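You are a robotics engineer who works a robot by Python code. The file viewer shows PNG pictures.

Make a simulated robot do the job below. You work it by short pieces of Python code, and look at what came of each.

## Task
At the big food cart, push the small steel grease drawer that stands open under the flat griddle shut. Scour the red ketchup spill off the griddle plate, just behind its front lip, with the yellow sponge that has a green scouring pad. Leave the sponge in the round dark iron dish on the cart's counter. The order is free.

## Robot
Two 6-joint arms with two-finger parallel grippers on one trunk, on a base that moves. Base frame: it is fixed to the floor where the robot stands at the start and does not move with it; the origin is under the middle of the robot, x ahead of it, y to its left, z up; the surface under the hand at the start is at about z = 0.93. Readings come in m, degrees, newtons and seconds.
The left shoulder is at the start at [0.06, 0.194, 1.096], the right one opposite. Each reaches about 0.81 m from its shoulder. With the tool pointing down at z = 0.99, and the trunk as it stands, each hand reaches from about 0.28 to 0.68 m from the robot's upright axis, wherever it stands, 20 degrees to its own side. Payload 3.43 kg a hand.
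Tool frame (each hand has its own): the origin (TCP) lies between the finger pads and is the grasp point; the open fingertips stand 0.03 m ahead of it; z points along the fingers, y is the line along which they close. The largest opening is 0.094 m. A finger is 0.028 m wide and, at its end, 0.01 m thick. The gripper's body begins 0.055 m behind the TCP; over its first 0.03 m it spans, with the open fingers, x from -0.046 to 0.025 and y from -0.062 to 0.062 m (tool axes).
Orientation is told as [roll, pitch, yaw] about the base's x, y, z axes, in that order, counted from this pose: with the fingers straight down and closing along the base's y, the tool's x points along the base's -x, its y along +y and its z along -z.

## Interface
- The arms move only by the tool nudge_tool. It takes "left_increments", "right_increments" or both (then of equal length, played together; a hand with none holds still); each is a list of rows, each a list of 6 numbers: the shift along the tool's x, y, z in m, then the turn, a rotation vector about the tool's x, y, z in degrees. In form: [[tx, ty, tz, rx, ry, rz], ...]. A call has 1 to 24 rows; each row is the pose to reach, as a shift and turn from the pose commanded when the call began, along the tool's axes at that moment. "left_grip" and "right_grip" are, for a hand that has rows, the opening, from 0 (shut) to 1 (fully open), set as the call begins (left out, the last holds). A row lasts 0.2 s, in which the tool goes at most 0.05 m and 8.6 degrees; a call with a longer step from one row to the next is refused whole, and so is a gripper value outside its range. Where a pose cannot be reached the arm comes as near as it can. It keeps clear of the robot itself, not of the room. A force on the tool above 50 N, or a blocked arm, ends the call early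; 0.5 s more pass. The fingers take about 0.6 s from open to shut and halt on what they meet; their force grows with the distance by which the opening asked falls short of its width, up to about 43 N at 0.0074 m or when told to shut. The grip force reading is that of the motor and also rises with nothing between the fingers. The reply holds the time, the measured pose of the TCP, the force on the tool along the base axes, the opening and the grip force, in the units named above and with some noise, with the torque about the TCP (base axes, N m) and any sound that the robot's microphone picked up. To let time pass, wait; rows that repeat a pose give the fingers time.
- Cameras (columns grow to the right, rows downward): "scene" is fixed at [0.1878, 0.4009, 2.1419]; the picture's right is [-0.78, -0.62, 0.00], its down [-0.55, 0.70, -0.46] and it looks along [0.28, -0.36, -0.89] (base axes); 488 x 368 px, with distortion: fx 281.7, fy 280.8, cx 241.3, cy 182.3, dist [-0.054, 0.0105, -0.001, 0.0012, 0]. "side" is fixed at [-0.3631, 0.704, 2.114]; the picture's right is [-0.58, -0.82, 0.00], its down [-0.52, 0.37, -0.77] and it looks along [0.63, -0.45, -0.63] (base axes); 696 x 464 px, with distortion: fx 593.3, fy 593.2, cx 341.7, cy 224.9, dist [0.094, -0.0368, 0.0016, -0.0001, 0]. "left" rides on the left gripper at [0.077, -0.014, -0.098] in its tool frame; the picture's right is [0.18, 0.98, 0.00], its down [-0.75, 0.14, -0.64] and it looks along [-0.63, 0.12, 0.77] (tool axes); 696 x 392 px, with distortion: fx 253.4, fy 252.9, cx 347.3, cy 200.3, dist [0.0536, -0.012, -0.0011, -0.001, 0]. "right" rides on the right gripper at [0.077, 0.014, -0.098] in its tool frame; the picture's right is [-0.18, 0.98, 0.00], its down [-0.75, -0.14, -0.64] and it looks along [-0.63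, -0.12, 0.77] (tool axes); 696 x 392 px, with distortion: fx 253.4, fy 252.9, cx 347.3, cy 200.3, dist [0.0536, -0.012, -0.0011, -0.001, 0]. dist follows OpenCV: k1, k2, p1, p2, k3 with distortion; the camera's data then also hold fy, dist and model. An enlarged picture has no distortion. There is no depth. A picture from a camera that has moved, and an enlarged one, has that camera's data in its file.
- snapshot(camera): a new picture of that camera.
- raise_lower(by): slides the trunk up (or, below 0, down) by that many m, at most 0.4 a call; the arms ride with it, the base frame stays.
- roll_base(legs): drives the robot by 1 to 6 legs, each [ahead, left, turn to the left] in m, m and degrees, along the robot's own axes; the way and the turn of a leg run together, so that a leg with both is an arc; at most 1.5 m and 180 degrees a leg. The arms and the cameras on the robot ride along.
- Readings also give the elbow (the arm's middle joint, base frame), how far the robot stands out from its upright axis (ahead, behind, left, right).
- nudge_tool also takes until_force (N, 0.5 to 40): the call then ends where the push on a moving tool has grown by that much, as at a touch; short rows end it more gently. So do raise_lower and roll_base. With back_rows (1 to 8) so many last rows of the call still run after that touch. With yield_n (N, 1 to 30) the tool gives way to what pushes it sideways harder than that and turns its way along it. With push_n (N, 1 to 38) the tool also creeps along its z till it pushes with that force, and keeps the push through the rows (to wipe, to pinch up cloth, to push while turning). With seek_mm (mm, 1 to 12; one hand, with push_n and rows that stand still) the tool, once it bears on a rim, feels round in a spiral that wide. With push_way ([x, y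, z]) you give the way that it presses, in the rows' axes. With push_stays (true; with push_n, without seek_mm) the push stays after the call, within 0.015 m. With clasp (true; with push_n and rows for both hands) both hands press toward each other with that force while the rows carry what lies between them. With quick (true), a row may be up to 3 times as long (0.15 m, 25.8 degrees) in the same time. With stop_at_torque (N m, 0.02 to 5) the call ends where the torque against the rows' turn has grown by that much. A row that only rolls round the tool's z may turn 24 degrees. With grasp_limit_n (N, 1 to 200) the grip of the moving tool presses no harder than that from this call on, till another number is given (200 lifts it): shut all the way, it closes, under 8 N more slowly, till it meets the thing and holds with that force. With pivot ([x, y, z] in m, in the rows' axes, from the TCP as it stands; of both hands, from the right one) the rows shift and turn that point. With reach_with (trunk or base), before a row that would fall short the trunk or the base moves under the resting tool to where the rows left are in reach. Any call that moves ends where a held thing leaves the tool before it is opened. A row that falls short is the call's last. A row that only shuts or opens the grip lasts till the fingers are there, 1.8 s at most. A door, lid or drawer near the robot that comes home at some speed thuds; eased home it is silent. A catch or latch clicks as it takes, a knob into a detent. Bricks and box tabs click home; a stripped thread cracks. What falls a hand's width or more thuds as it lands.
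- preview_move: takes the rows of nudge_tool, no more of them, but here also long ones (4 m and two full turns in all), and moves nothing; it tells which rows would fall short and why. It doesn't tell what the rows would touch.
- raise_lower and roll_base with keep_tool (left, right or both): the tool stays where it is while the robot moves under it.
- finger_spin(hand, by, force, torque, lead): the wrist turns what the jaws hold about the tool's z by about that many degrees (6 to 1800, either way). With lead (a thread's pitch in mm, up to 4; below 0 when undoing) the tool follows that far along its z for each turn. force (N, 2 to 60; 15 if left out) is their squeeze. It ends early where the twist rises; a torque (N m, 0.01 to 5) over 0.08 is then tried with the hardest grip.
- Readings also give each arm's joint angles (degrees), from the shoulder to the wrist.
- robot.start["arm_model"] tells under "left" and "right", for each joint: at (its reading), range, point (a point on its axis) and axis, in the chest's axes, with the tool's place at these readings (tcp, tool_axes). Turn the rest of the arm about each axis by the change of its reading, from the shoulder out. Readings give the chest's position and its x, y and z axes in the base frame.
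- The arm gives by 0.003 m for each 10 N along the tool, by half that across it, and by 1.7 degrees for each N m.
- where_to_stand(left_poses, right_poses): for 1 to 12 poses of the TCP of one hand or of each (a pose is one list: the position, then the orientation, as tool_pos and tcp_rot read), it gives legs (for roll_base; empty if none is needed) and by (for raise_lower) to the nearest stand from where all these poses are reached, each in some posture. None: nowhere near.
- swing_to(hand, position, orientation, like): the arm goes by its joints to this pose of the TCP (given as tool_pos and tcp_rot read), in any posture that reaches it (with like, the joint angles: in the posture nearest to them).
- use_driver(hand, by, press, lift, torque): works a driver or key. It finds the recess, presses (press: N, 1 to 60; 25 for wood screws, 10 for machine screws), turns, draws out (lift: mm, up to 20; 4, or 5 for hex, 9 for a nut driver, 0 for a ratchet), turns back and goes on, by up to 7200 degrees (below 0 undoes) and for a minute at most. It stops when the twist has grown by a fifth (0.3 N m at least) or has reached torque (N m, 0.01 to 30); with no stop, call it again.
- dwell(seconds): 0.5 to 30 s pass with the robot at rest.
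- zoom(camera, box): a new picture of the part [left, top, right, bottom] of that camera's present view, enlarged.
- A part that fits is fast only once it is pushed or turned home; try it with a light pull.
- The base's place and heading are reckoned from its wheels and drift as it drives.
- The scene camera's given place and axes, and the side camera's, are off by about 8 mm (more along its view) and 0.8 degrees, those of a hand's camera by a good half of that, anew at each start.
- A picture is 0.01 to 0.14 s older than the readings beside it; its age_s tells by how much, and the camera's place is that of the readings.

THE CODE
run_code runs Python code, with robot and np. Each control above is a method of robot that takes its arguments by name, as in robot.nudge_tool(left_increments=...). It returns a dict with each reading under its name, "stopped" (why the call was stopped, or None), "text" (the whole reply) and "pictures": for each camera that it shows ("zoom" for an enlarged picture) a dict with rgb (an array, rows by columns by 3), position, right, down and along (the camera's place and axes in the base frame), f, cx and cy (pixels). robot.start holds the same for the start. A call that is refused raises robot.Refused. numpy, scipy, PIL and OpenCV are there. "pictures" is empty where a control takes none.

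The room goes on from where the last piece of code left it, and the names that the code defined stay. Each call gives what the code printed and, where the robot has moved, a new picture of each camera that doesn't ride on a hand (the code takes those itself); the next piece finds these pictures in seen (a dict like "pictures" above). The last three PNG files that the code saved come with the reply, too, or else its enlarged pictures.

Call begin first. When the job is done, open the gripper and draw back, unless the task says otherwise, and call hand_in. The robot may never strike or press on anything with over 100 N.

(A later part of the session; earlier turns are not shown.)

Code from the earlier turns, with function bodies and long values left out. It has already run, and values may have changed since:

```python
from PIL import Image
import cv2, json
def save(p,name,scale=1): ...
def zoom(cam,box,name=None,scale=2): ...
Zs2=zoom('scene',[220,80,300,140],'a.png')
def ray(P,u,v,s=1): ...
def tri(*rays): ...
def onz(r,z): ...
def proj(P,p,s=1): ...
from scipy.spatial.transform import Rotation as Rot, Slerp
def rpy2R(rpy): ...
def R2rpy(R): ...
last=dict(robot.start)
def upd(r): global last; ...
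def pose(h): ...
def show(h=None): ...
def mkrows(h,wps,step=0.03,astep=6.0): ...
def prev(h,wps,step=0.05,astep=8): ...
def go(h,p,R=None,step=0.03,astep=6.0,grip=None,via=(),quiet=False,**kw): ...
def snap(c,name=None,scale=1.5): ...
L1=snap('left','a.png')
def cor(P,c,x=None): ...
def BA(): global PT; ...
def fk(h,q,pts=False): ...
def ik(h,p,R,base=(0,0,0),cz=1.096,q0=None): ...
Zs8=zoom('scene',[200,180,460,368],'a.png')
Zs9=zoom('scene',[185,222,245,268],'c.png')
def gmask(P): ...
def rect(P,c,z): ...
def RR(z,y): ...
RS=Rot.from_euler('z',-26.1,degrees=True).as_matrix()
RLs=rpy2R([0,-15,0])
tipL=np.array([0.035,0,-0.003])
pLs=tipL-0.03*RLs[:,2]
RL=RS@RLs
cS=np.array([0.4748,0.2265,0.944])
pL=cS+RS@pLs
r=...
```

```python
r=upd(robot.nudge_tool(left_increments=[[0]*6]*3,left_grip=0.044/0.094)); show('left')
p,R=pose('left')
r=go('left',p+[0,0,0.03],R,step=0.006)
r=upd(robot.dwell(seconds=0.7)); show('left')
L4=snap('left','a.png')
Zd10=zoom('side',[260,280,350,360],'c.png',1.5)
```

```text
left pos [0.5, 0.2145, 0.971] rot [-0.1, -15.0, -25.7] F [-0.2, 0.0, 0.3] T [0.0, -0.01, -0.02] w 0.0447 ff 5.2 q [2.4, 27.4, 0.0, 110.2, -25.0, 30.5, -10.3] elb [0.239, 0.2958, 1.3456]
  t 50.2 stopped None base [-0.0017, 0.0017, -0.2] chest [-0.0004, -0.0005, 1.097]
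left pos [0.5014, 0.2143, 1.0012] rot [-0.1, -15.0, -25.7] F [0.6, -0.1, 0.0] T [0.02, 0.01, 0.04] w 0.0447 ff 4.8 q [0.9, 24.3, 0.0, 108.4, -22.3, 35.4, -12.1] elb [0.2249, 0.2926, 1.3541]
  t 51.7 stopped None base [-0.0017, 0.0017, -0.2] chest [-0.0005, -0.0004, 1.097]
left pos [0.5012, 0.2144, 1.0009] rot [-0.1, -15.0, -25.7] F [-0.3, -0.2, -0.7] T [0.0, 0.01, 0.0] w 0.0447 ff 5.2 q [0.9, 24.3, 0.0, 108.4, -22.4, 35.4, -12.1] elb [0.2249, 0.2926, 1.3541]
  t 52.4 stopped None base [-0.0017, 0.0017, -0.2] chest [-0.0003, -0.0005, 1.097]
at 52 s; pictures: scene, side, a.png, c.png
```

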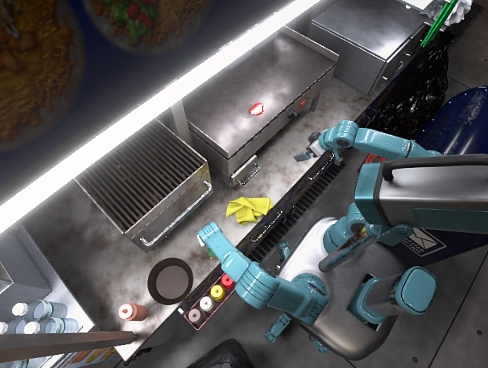

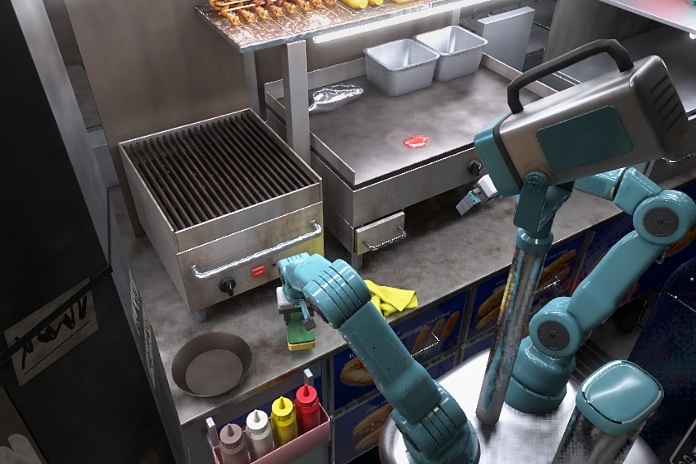

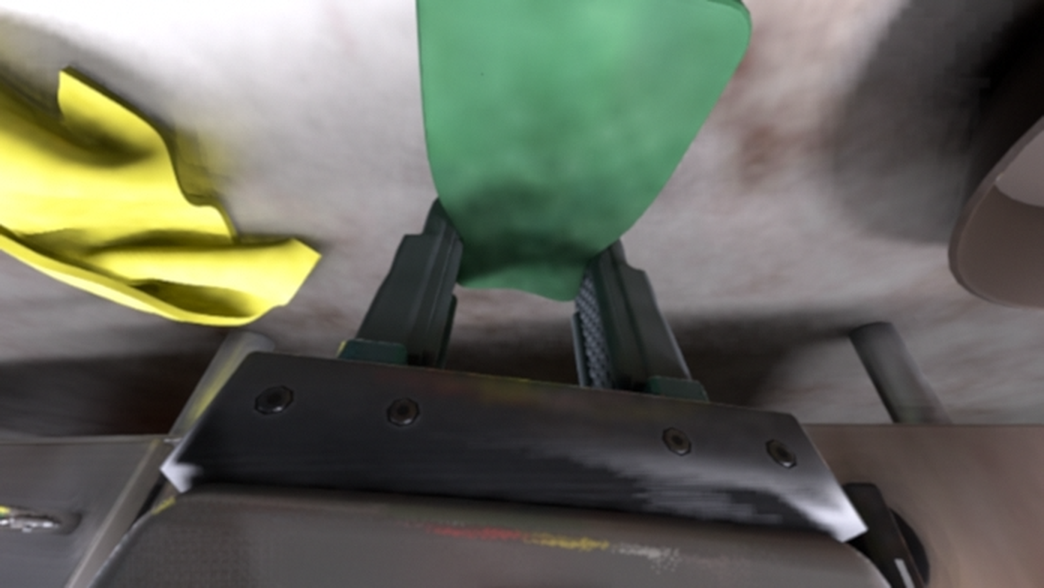

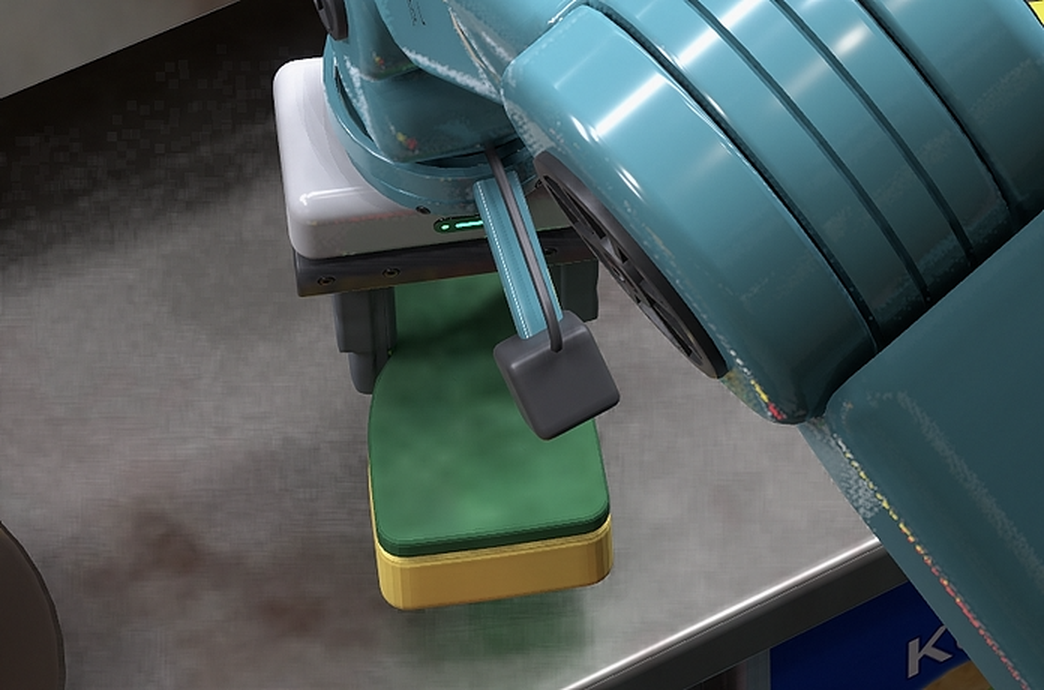

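```python
H=Rot.from_euler('z',10,degrees=True).as_matrix()@Rot.from_euler('x',-90,degrees=True).as_matrix()
cH=np.array([0.455,0.0,1.19])
pLs=np.array([0.0275,0,0.027])
pLH=cH+H@pLs; RLH=H@RLs
r=upd(robot.nudge_tool(left_increments=[[0]*6]*2,left_grip=0.038/0.094))
r=go('left',[0.47,0.2,1.14],[0,-15,-15],step=0.02)
r=prev('left',[(pLH,RLH)],step=0.02,astep=5)
if 'every row' in r['text']:
    r=go('left',pLH,RLH,step=0.015,astep=4.5)
# right tool in the sponge frame: comes from the yellow side, leaning 30 degrees to the rear
RRs=Rot.from_euler('x',180,degrees=True).as_matrix()@rpy2R([0,-30,0])
print(RRs[:,2])
tipR=np.array([0.0,0,0.001]); pRs=tipR-0.03*RRs[:,2]
pRH=cH+H@pRs; RRH=H@RRs
pre=pRH-0.07*H[:,2]
r=prev('right',[(pre,RRH),(pRH,RRH)],step=0.02,astep=6)
L5=snap('left','a.png')
Zs11=zoom('scene',[220,130,320,205],'b.png')
Zd11=zoom('side',[330,180,480,280],'c.png',1.5)
```

```text
left pos [0.4965, 0.2129, 1.021] rot [-0.1, -15.0, -24.3] F [0.3, -0.9, -0.4] T [-0.02, 0.03, 0.01] w 0.0389 ff 6.4 q [-0.7, 21.5, 0.0, 108.5, -22.1, 38.2, -10.0] elb [0.21, 0.2906, 1.3619]
  t 54.3 stopped stopped in row 3 (left hand): the held thing left the tool; the commanded pose is now the measured one base [-0.0017, 0.0017, -0.2] chest [0.0013, 0.0011, 1.0973]
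every row is in reach
left pos [0.476, 0.031, 1.1923] rot [-90.0, -0.2, 25.3] F [0.4, -0.9, -0.8] T [0.02, 0.01, 0.04] w 0.0389 ff 6.3 q [-2.1, 17.0, 0.0, 124.3, 101.0, 58.2, -58.9] elb [0.1847, 0.2916, 1.3719]
  t 59.3 stopped None base [-0.0017, 0.0017, -0.2] chest [-0.0001, 0.0005, 1.0957]
[5.00000000e-01 1.06057524e-16 8.66025404e-01]
every row is in reach
at 59 s; pictures: scene, side, a.png, b.png, c.png
```

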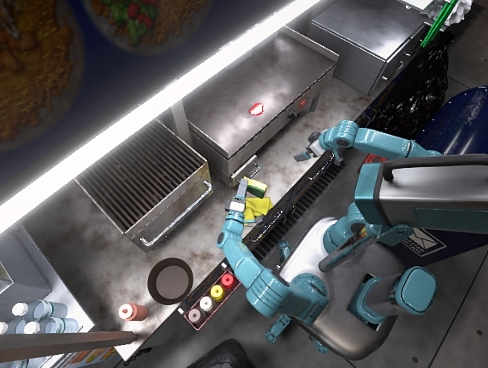

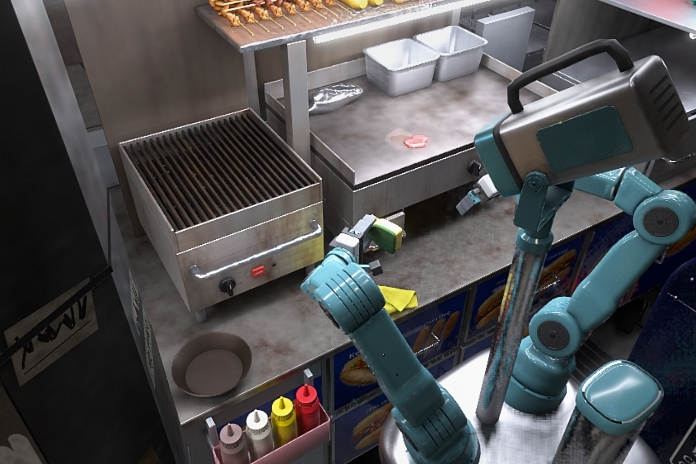

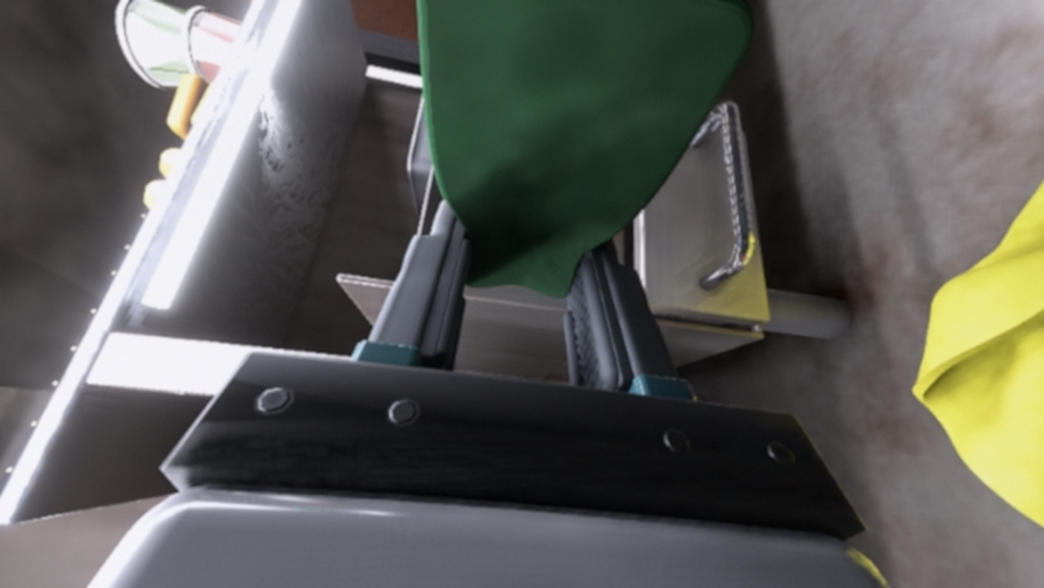

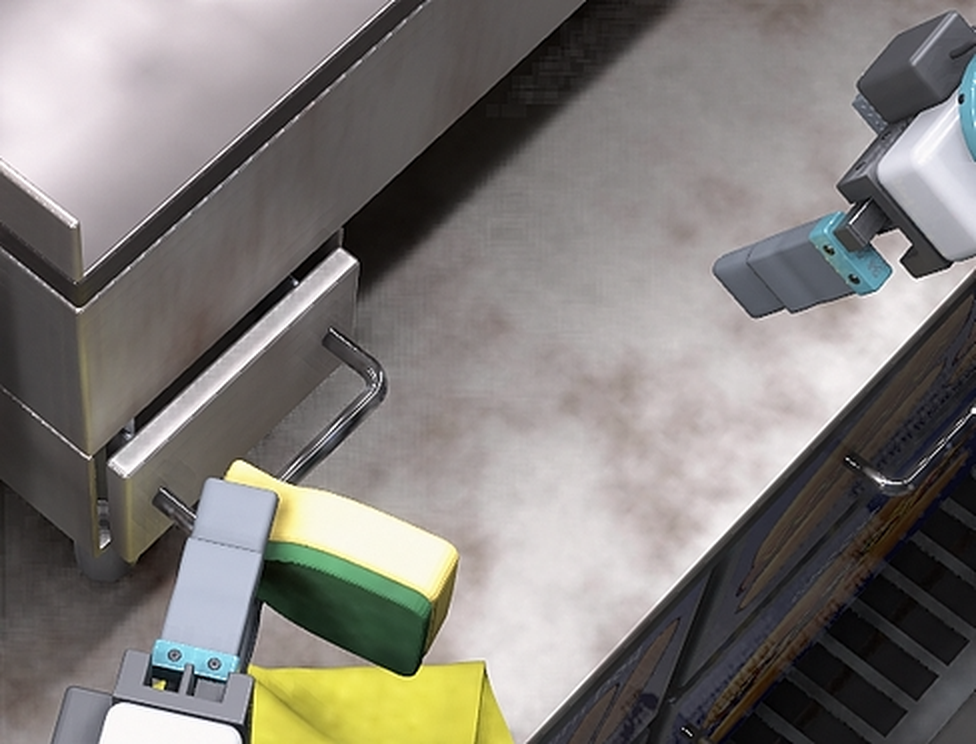

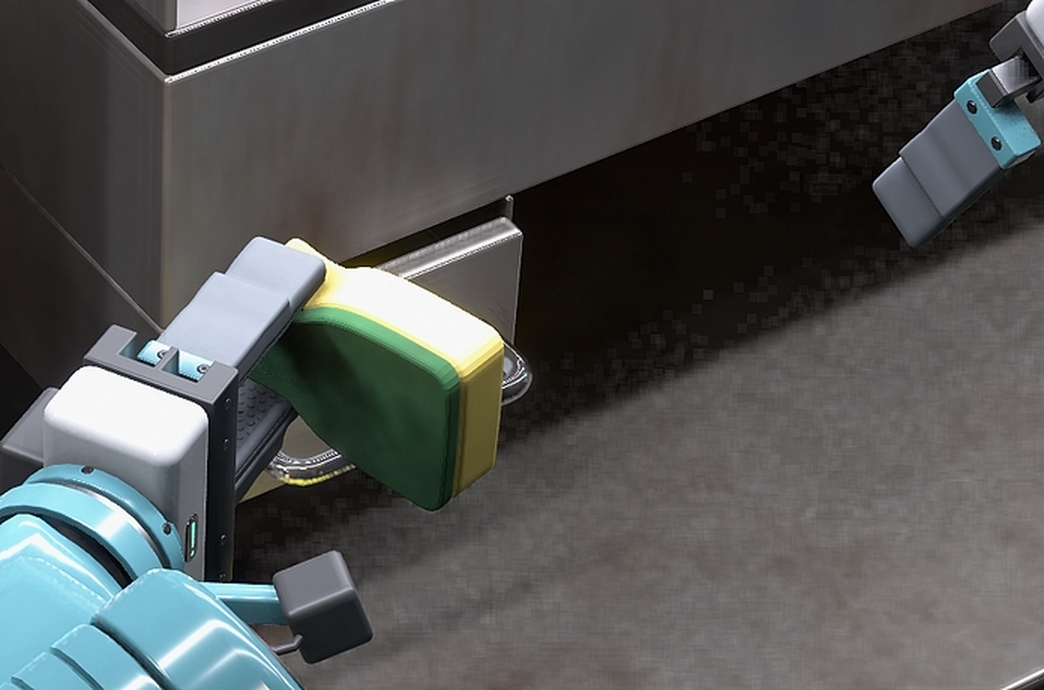

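```python
def draw_box(P,c,cen,Rm,half,s,name,extra=()):
    Q=cor(P,c); im=cv2.resize(P['rgb'].astype(np.uint8),None,fx=s,fy=s,interpolation=cv2.INTER_CUBIC).copy()
    import itertools
    for cen_,Rm_,half_,col in [(cen,Rm,half,(255,0,0))]+list(extra):
        V={k:proj(Q,cen_+Rm_@(np.array(k)*half_),s) for k in itertools.product((-1,1),repeat=3)}
        for a in V:
            for b in V:
                if a<b and sum(x!=y for x,y in zip(a,b))==1: cv2.line(im,tuple(int(round(t)) for t in V[a]),tuple(int(round(t)) for t in V[b]),col,1,cv2.LINE_AA)
    Image.fromarray(im).save(name)
HALF=np.array([0.0475,0.0325,0.015])
r=go('right',pre,RRH,step=0.015,astep=5)
r=upd(robot.dwell(seconds=0.5)); show()
p,R=pose('left'); Hs=R@RLs.T; cs_=p-Hs@pLs
R6=snap('right'); Zs11=zoom('scene',[225,160,289,208]); Zd11=zoom('side',[350,195,455,265])
def fing(h):
    p,R=pose(h); w=last[h+'_width']
    return [(p+R@np.array([0,s*(w/2+0.005),0.015]),R,np.array([0.014,0.005,0.015]),(0,255,255)) for s in(-1,1)]
ex=fing('left')+fing('right')
draw_box(R6,'right',cs_,Hs,HALF,1.5,'a.png',ex);draw_box(Zs11,'scene',cs_,Hs,HALF,2,'b.png',ex);draw_box(Zd11,'side',cs_,Hs,HALF,1.5,'c.png',ex)
```

```text
right pos [0.457, -0.0948, 1.1902] rot [90.2, 0.0, -20.0] F [-0.1, -0.7, 0.2] T [-0.04, 0.01, 0.0] w 0.0938 ff 0.0 q [9.7, 14.3, 0.0, 122.5, 85.1, 68.8, -51.2] elb [0.1707, -0.3133, 1.3727]
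  t 63.6 stopped None base [-0.0017, 0.0017, -0.2] chest [0.0001, 0.0006, 1.0957]
left pos [0.4757, 0.0308, 1.1925] rot [-90.0, -0.2, 25.2] F [0.0, 0.4, -0.6] T [0.0, 0.0, 0.01] w 0.0389 ff 6.3 q [-2.1, 17.0, 0.0, 124.3, 101.0, 58.2, -58.9] elb [0.1847, 0.2916, 1.3719]
right pos [0.4566, -0.0944, 1.1909] rot [90.1, -0.2, -20.1] F [-0.5, 0.4, 0.0] T [0.01, -0.02, -0.01] w 0.0938 ff 0.1 q [9.7, 14.3, 0.0, 122.4, 85.0, 68.7, -51.2] elb [0.1707, -0.3133, 1.3727]
  t 64.2 stopped None base [-0.0017, 0.0017, -0.2] chest [-0.0004, 0.0006, 1.0957]
at 64 s; pictures: scene, side, a.png, b.png, c.png
```

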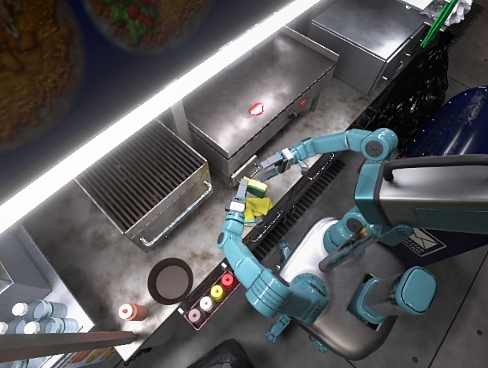

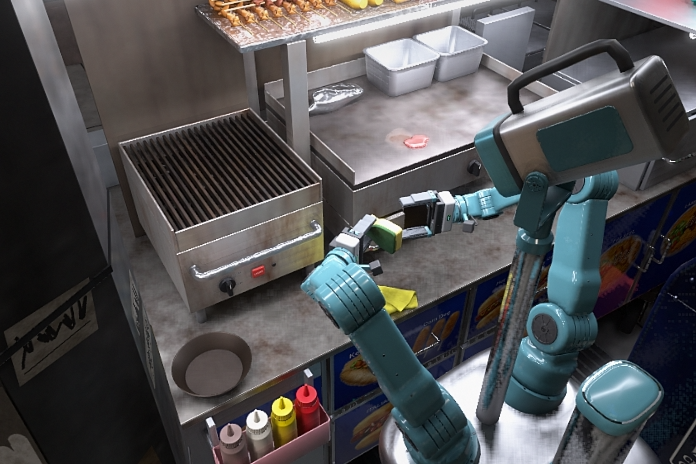

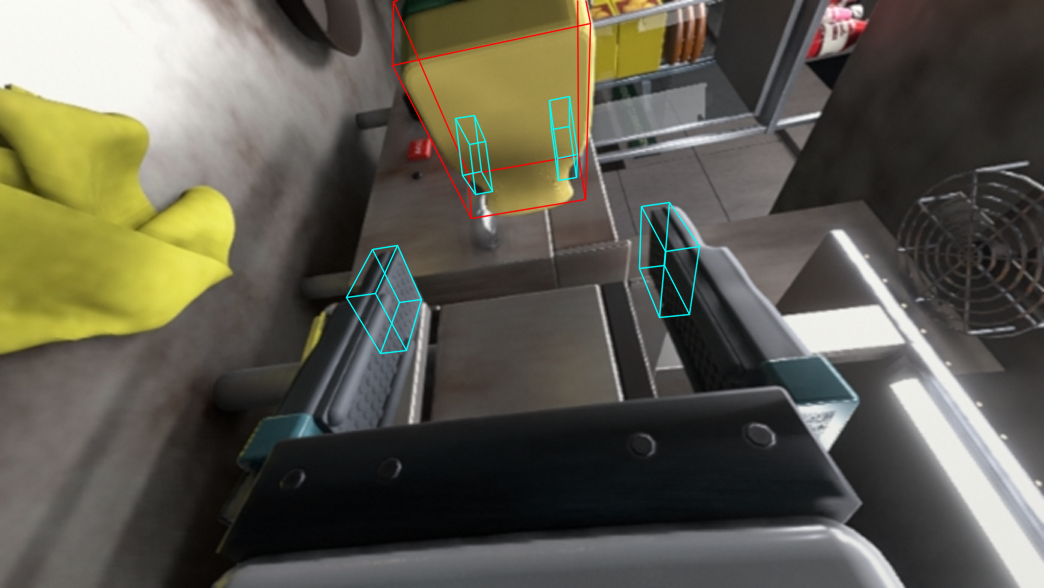

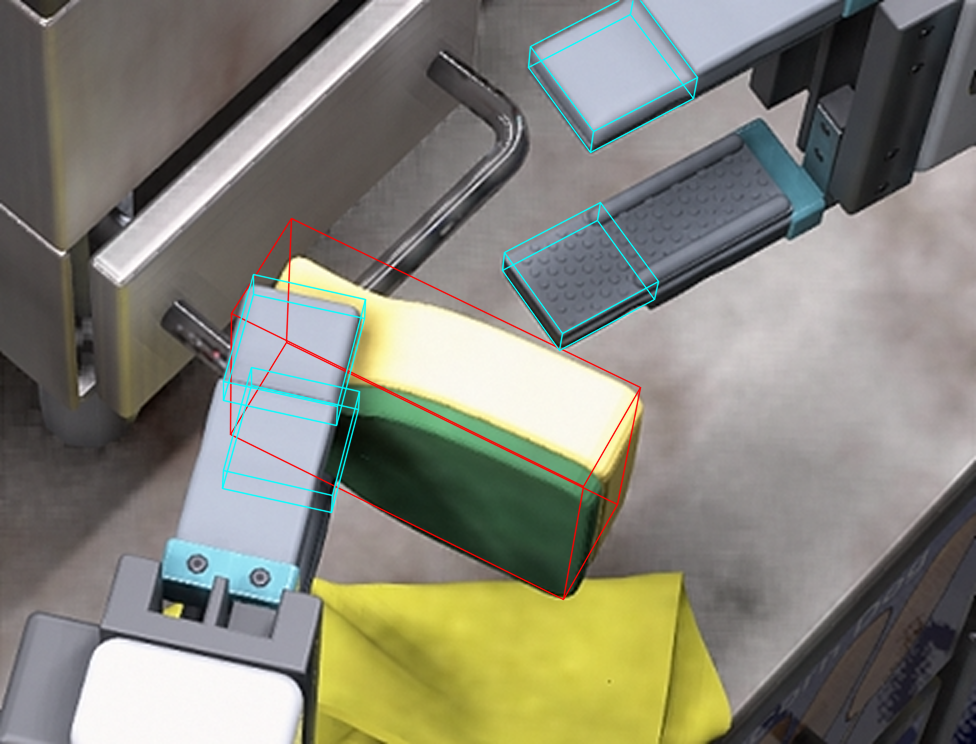

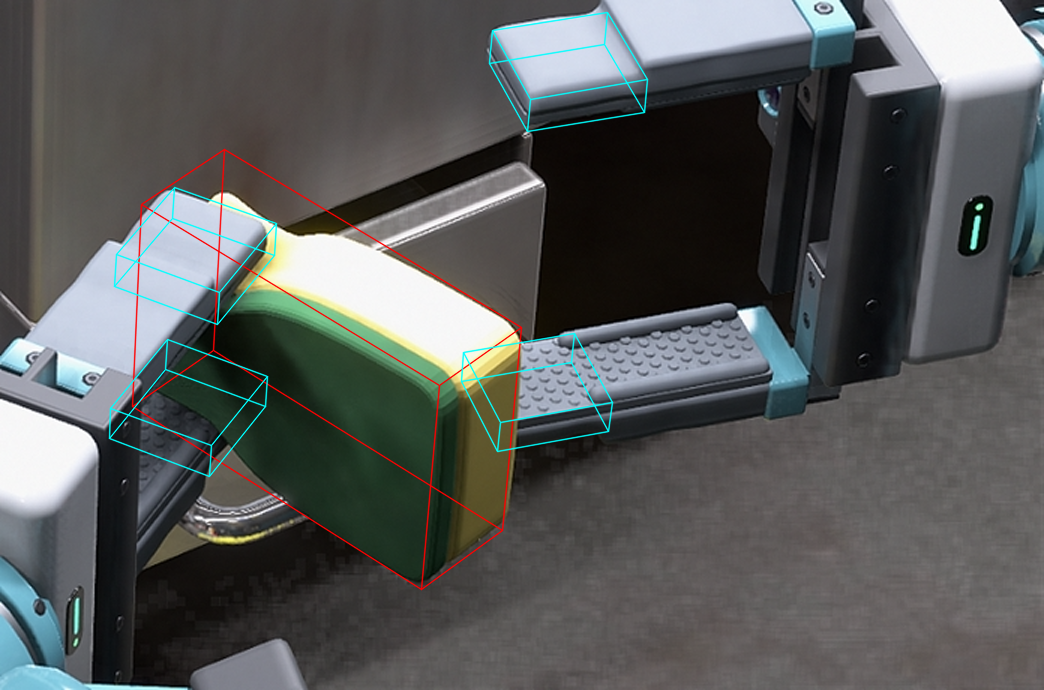

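```python
p,R=pose('left'); Hs=R@RLs.T; cs_=p-Hs@pLs
tipR=np.array([-0.001,0,-0.0025]); pRs=tipR-0.03*RRs[:,2]
pRH=cs_+Hs@pRs; RRH=Hs@RRs
r=go('right',pRH,RRH,step=0.005,until_force=4)
r=upd(robot.dwell(seconds=0.5)); show()
R6=snap('right','a.png'); Zs11=zoom('scene',[225,160,289,208],'b.png'); Zd11=zoom('side',[350,195,455,265],'c.png',1.5)
```

```text
right pos [0.4436, -0.0317, 1.1914] rot [90.1, 0.0, -19.6] F [-0.4, 0.0, 0.1] T [0.01, 0.02, 0.0] w 0.0938 ff 0.1 q [-0.7, 14.6, 0.0, 127.6, 94.9, 62.3, -56.9] elb [0.1764, -0.2975, 1.3772]
  t 67.2 stopped None base [-0.0017, 0.0017, -0.2] chest [0.0001, 0.0008, 1.0957]
left pos [0.4762, 0.031, 1.1922] rot [-90.0, -0.2, 25.2] F [0.1, -0.5, -0.5] T [-0.04, 0.0, -0.02] w 0.0389 ff 6.8 q [-2.1, 17.0, 0.0, 124.3, 101.0, 58.2, -58.9] elb [0.1847, 0.2916, 1.3719]
right pos [0.4437, -0.032, 1.1913] rot [90.1, 0.0, -19.6] F [0.5, -0.2, -0.4] T [-0.02, -0.05, 0.01] w 0.0938 ff 0.0 q [-0.6, 14.6, 0.0, 127.6, 94.9, 62.3, -56.9] elb [0.1764, -0.2975, 1.3772]
  t 67.7 stopped None base [-0.0017, 0.0017, -0.2] chest [0.0001, 0.0007, 1.0957]
at 68 s; pictures: scene, side, a.png, b.png, c.png
```

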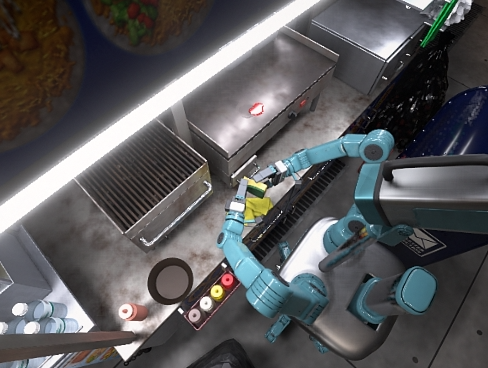

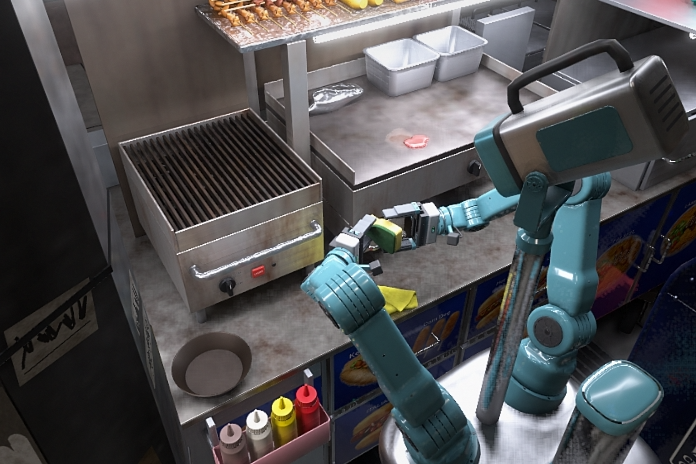

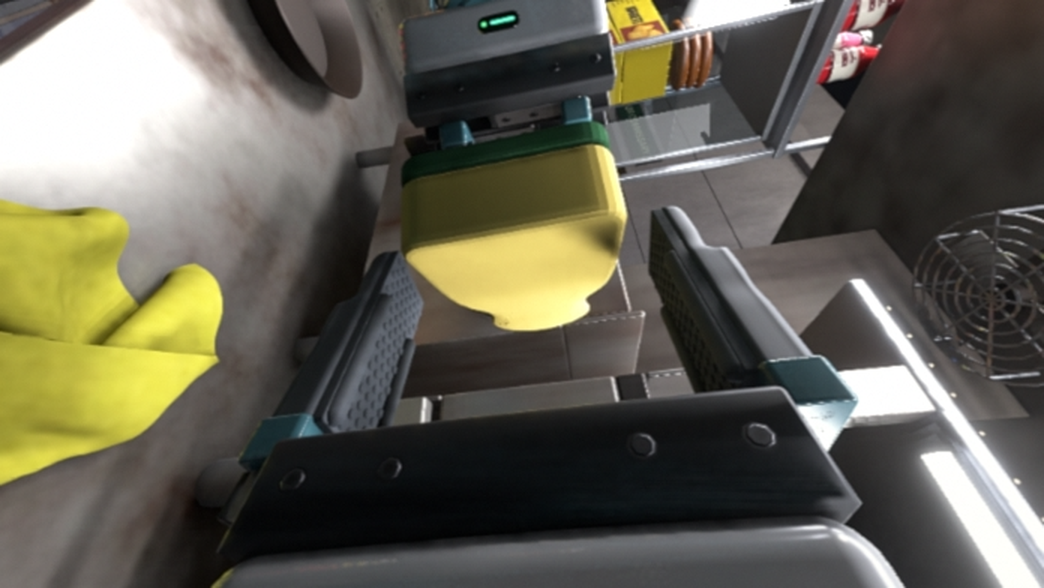

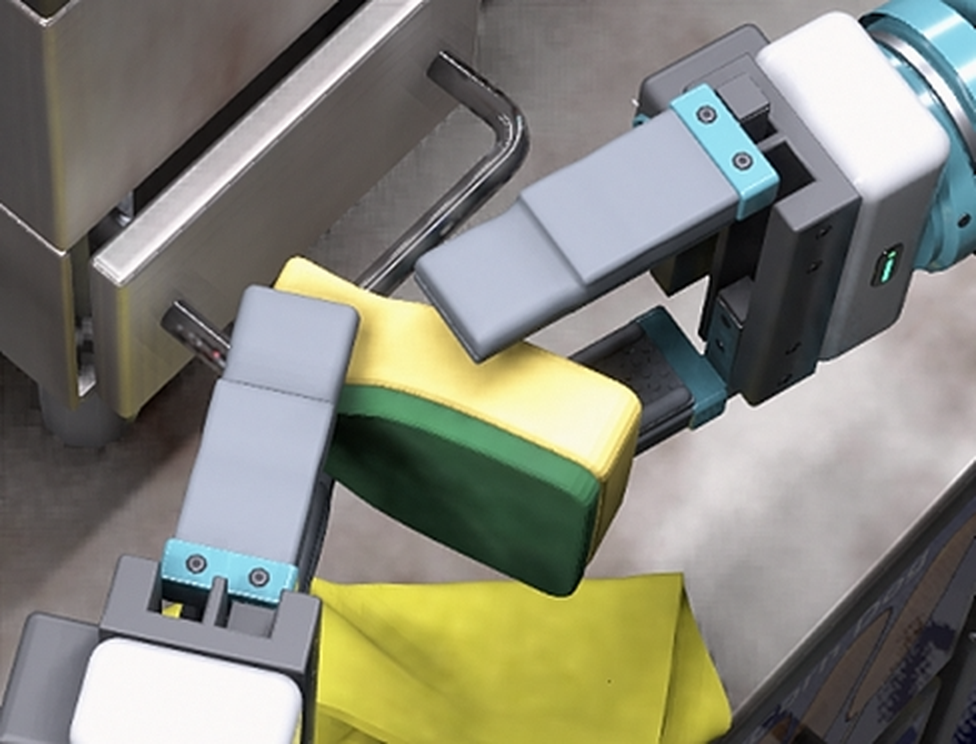

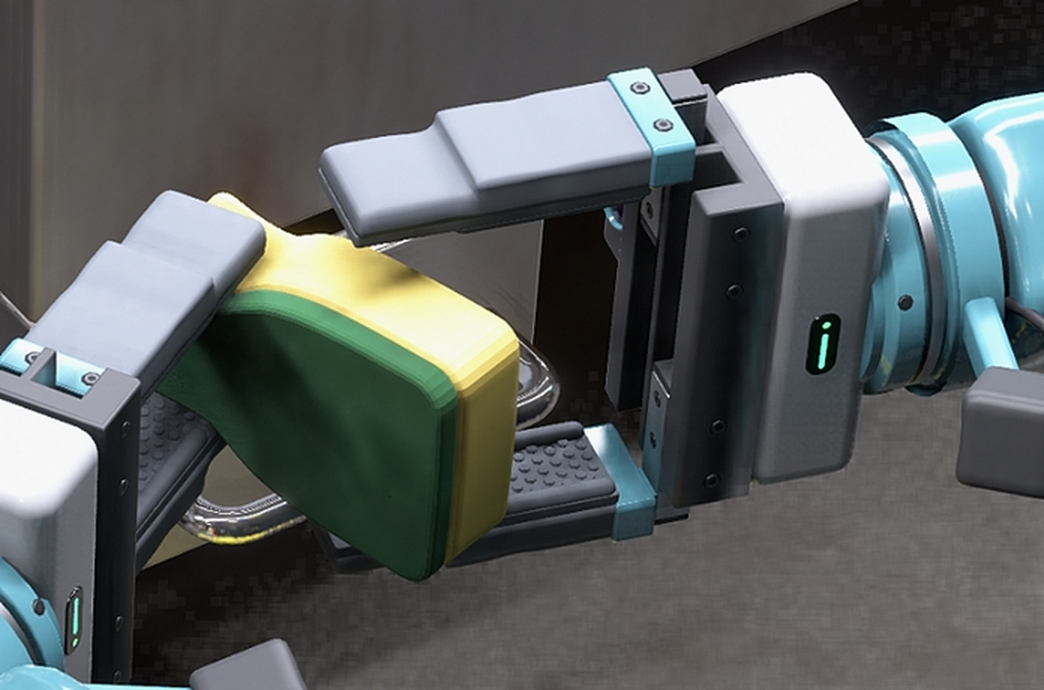

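```python
for w in(0.066,0.052,0.040):
    r=upd(robot.nudge_tool(right_increments=[[0]*6]*2,right_grip=w/0.094)); show('right')
r=upd(robot.dwell(seconds=0.5)); show()
R6=snap('right','a.png'); Zs11=zoom('scene',[225,160,289,208],'b.png'); Zd11=zoom('side',[350,195,455,265],'c.png',1.5)
```

```text
right pos [0.4438, -0.033, 1.1908] rot [90.1, 0.0, -19.6] F [0.0, -0.4, 0.9] T [0.0, 0.04, 0.02] w 0.0661 ff 0.2 q [-0.6, 14.5, 0.0, 127.7, 94.8, 62.3, -56.9] elb [0.1764, -0.2975, 1.3772]
  t 68.5 stopped None base [-0.0017, 0.0017, -0.2] chest [0.0, 0.0006, 1.0957]
right pos [0.4438, -0.0331, 1.1908] rot [90.1, 0.0, -19.6] F [-0.4, 0.6, 0.1] T [-0.03, -0.03, -0.01] w 0.0528 ff 3.9 q [-0.6, 14.5, 0.0, 127.7, 94.9, 62.3, -56.9] elb [0.1764, -0.2975, 1.3772]
  t 69.3 stopped None base [-0.0017, 0.0017, -0.2] chest [0.0, 0.0006, 1.0957]
right pos [0.4438, -0.0334, 1.1907] rot [90.1, 0.0, -19.6] F [-0.5, -0.7, -0.6] T [-0.04, -0.01, 0.01] w 0.0407 ff 5.9 q [-0.5, 14.5, 0.0, 127.7, 94.9, 62.3, -56.9] elb [0.1764, -0.2975, 1.3772]
  t 70.3 stopped None base [-0.0017, 0.0017, -0.2] chest [0.0, 0.0006, 1.0957]
left pos [0.4761, 0.0309, 1.1923] rot [-90.0, -0.2, 25.2] F [0.1, 0.5, -0.5] T [-0.01, -0.02, 0.04] w 0.0389 ff 5.9 q [-2.1, 17.0, 0.0, 124.3, 101.0, 58.2, -58.9] elb [0.1847, 0.2916, 1.3719]
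right pos [0.4438, -0.0333, 1.1907] rot [90.1, 0.0, -19.6] F [-0.5, -0.6, 1.2] T [0.01, -0.03, -0.03] w 0.0407 ff 5.9 q [-0.5, 14.5, 0.0, 127.7, 94.9, 62.3, -56.9] elb [0.1764, -0.2975, 1.3772]
  t 70.8 stopped None base [-0.0017, 0.0017, -0.2] chest [0.0, 0.0006, 1.0957]
at 71 s; pictures: scene, side, a.png, b.png, c.png
```

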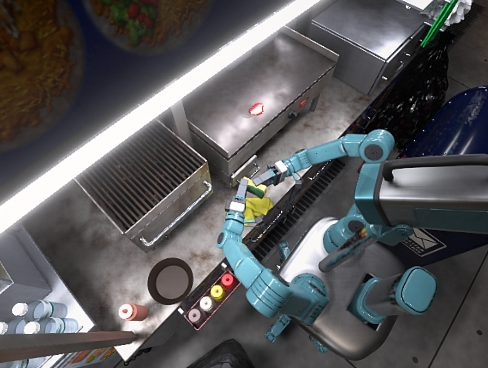

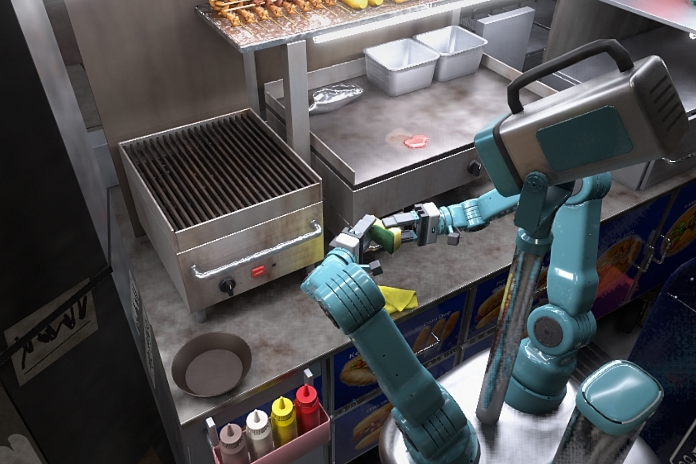

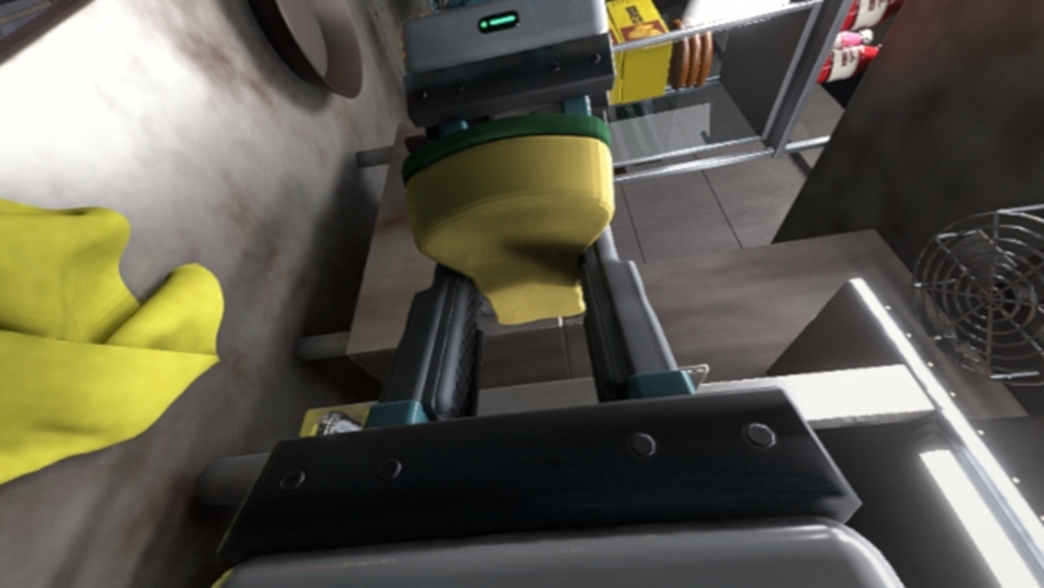

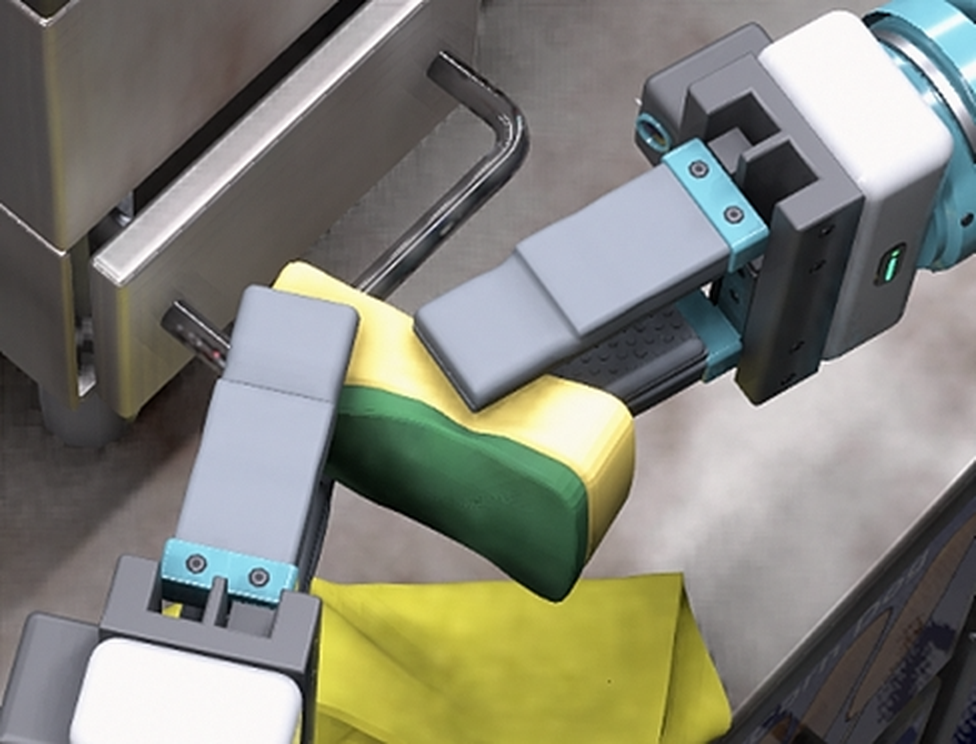

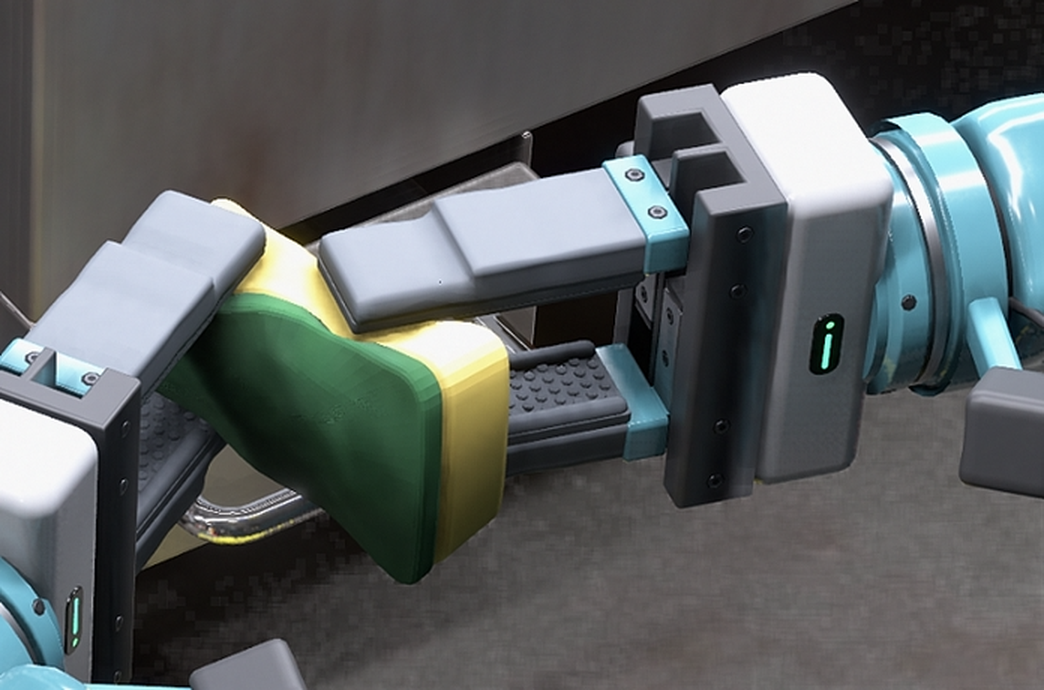

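```python
r=upd(robot.nudge_tool(right_increments=[[0]*6]*2,right_grip=0.032/0.094)); show('right')
for w in(0.052,0.068,0.094):
    r=upd(robot.nudge_tool(left_increments=[[0]*6]*2,left_grip=w/0.094))
show()
p,R=pose('left')
r=go('left',p-0.08*R[:,2],R,step=0.01)
R6=snap('right','a.png'); Zs11=zoom('scene',[225,160,289,208],'b.png'); Zd11=zoom('side',[350,195,455,265],'c.png',1.5)
show('right')
```

```text
right pos [0.4438, -0.0334, 1.1907] rot [90.1, 0.0, -19.7] F [0.2, -0.8, -0.3] T [0.01, 0.02, -0.05] w 0.0323 ff 7.9 q [-0.5, 14.5, 0.0, 127.8, 94.9, 62.3, -57.0] elb [0.1735, -0.2949, 1.3771]
  t 71.6 stopped None base [-0.0017, 0.0017, -0.2] chest [0.0, 0.0006, 1.0957]
left pos [0.4759, 0.0309, 1.1923] rot [-90.0, -0.2, 25.2] F [-1.0, 0.3, -0.2] T [0.02, 0.0, 0.04] w 0.0939 ff 0.1 q [-2.1, 17.0, 0.0, 124.4, 101.0, 58.2, -58.9] elb [0.1847, 0.2916, 1.3719]
right pos [0.4438, -0.0333, 1.1907] rot [90.1, 0.0, -19.6] F [-0.1, -0.1, 0.4] T [-0.04, -0.04, 0.0] w 0.0321 ff 8.2 q [-0.5, 14.5, 0.0, 127.7, 94.9, 62.3, -56.9] elb [0.1751, -0.2983, 1.3802]
  t 74.0 stopped None base [-0.0017, 0.0017, -0.2] chest [0.0, 0.0006, 1.0957]
left pos [0.4438, 0.1038, 1.1913] rot [-90.0, -0.2, 25.3] F [-0.2, -0.2, 0.9] T [0.04, 0.01, -0.02] w 0.0939 ff 0.0 q [10.8, 9.6, 0.0, 128.8, 89.2, 66.2, -54.8] elb [0.1461, 0.3165, 1.3806]
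  t 76.3 stopped None base [-0.0017, 0.0017, -0.2] chest [0.0002, 0.0005, 1.0957]
right pos [0.4439, -0.0334, 1.1906] rot [90.1, 0.0, -19.6] F [0.3, -1.0, 0.0] T [0.02, -0.01, -0.02] w 0.0321 ff 7.6 q [-0.5, 14.5, 0.0, 127.7, 94.9, 62.3, -56.9] elb [0.1751, -0.2983, 1.3802]
  t 76.3 stopped None base [-0.0017, 0.0017, -0.2] chest [0.0002, 0.0005, 1.0957]
at 76 s; pictures: scene, side, a.png, b.png, c.png
```

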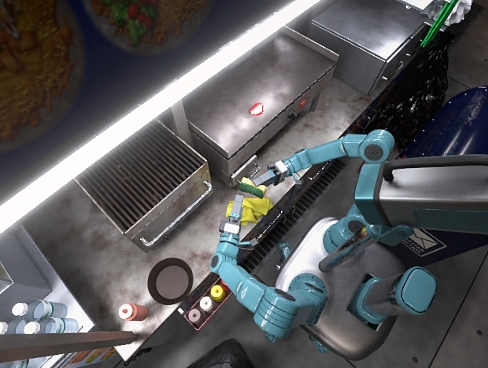

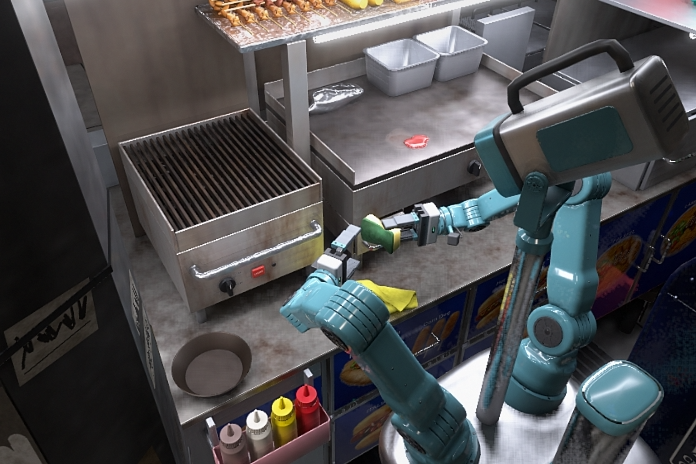

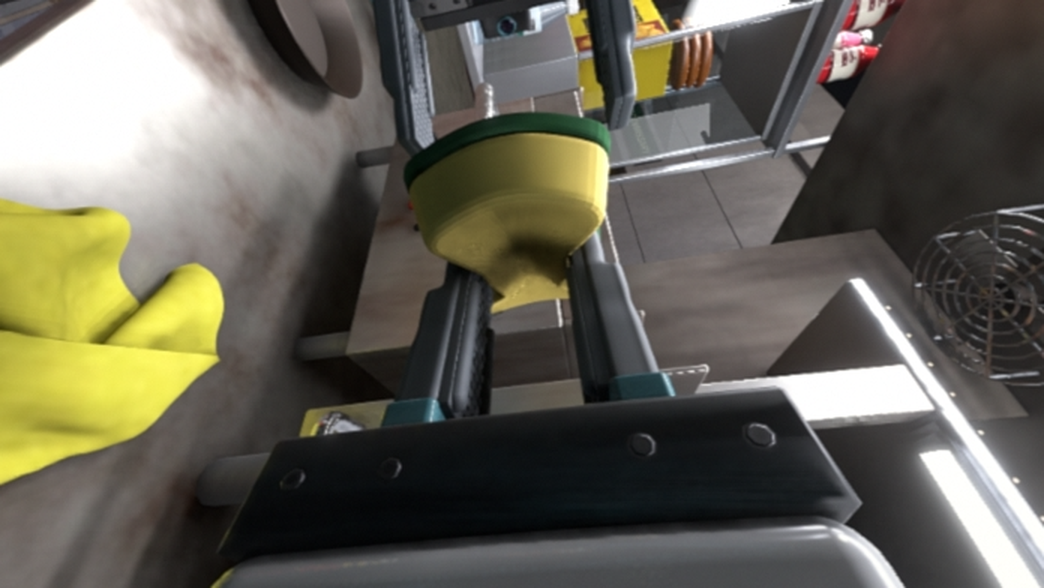

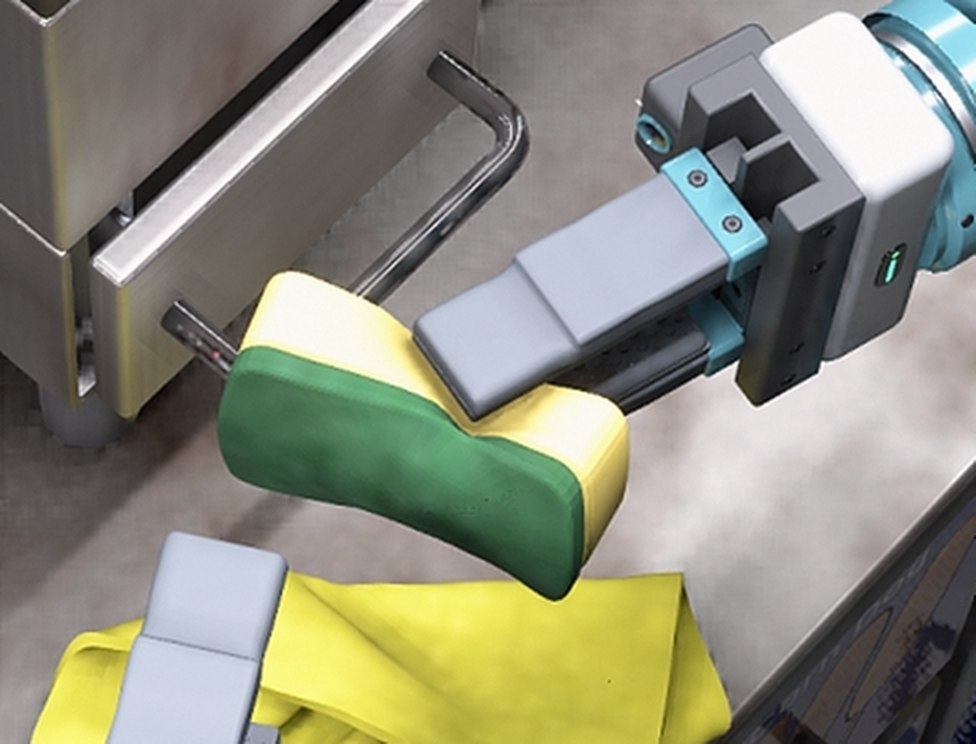

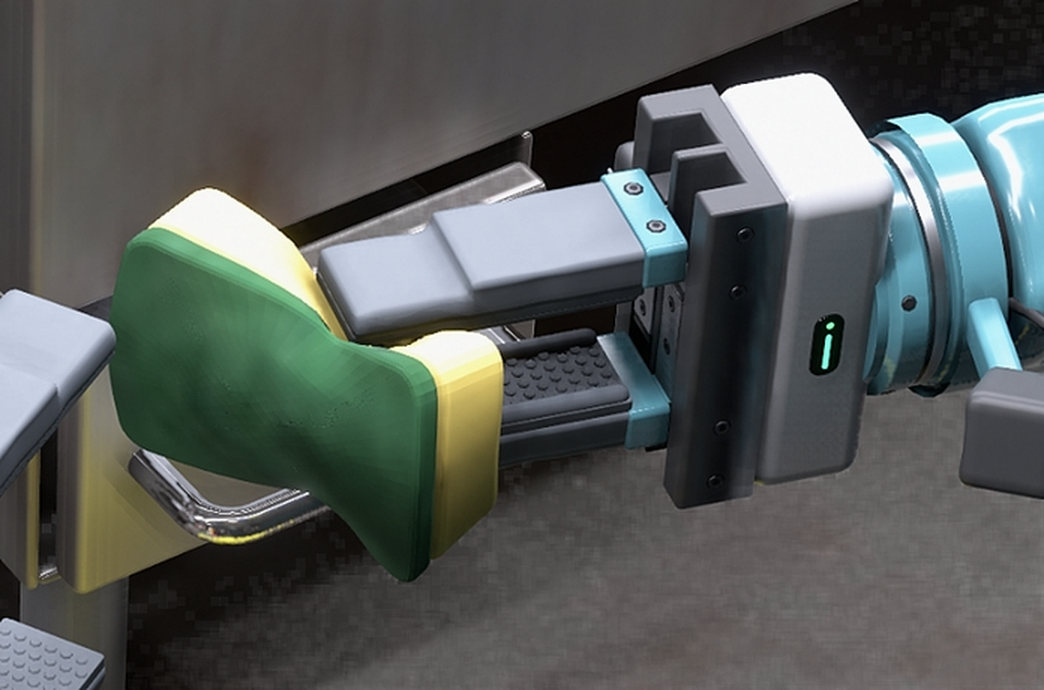

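```python
def gos(h,p,R=None,**kw):
    r=go(h,p,R,**kw)
    if r['stopped']: raise Exception(r['stopped'])
    return r
gos('left',[0.36,0.26,1.20],[0,-15,0],step=0.02,astep=5)
gos('right',[0.43,-0.22,1.29],[0,-30,-4],step=0.015,astep=4.5)
Q=cor(Zs8,'scene')
print('wheel',onz(ray(Q,176,428,2),0.08),onz(ray(Q,290,255,2),0.12),'chest front',onz(ray(Q,275,375,2),0.85),onz(ray(Q,400,190,2),0.85),'cart foot',onz(ray(Q,130,345,2),0.0))
Q=cor(Zs2,'scene')
for n,uv in dict(a=(355,382),b=(440,443),c=(528,400),d=(520,300),e=(450,285),s1=(200,350),s2=(290,235),s3=(335,475),s4=(370,300),edge1=(345,740),edge2=(974,182)).items(): print(n,onz(ray(Q,*uv,2),1.25))
R6=snap('right','a.png')
```

```text
left pos [0.3605, 0.2598, 1.1981] rot [-0.1, -14.9, -0.4] F [0.5, 0.1, 0.5] T [0.0, -0.01, -0.03] w 0.0939 ff 0.0 q [-9.5, -11.9, 0.0, 111.8, -23.1, 69.4, 12.7] elb [0.028, 0.3053, 1.3956]
  t 80.5 stopped None base [-0.0017, 0.0017, -0.2] chest [-0.0002, 0.0006, 1.0957]
right pos [0.4284, -0.2196, 1.2901] rot [-0.3, -30.1, -3.9] F [0.4, -0.6, 0.5] T [-0.01, 0.02, 0.0] w 0.0321 ff 7.8 q [-22.7, -4.9, 0.0, 95.1, -32.1, 70.5, 26.9] elb [0.0682, -0.3027, 1.3993]
  t 85.3 stopped None base [-0.0017, 0.0017, -0.2] chest [-0.0002, 0.0004, 1.0957]
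wheel [0.2871 0.1974 0.08  ] [ 0.3093 -0.1989  0.12  ] chest front [0.1947 0.1505 0.85  ] [ 0.2035 -0.1448  0.85  ] cart foot [0.4628 0.1242 0.    ]
a [ 0.6662 -0.2437  1.25  ]
b [ 0.6275 -0.2407  1.25  ]
c [ 0.616  -0.2745  1.25  ]
d [ 0.645  -0.3086  1.25  ]
e [ 0.6679 -0.2987  1.25  ]
s1 [ 0.716  -0.2214  1.25  ]
s2 [ 0.7251 -0.2818  1.25  ]
s3 [ 0.6463 -0.2076  1.25  ]
s4 [ 0.685  -0.2758  1.25  ]
edge1 [ 0.5764 -0.1246  1.25  ]
edge2 [ 0.5543 -0.4538  1.25  ]
at 85 s; pictures: scene, side, a.png
```

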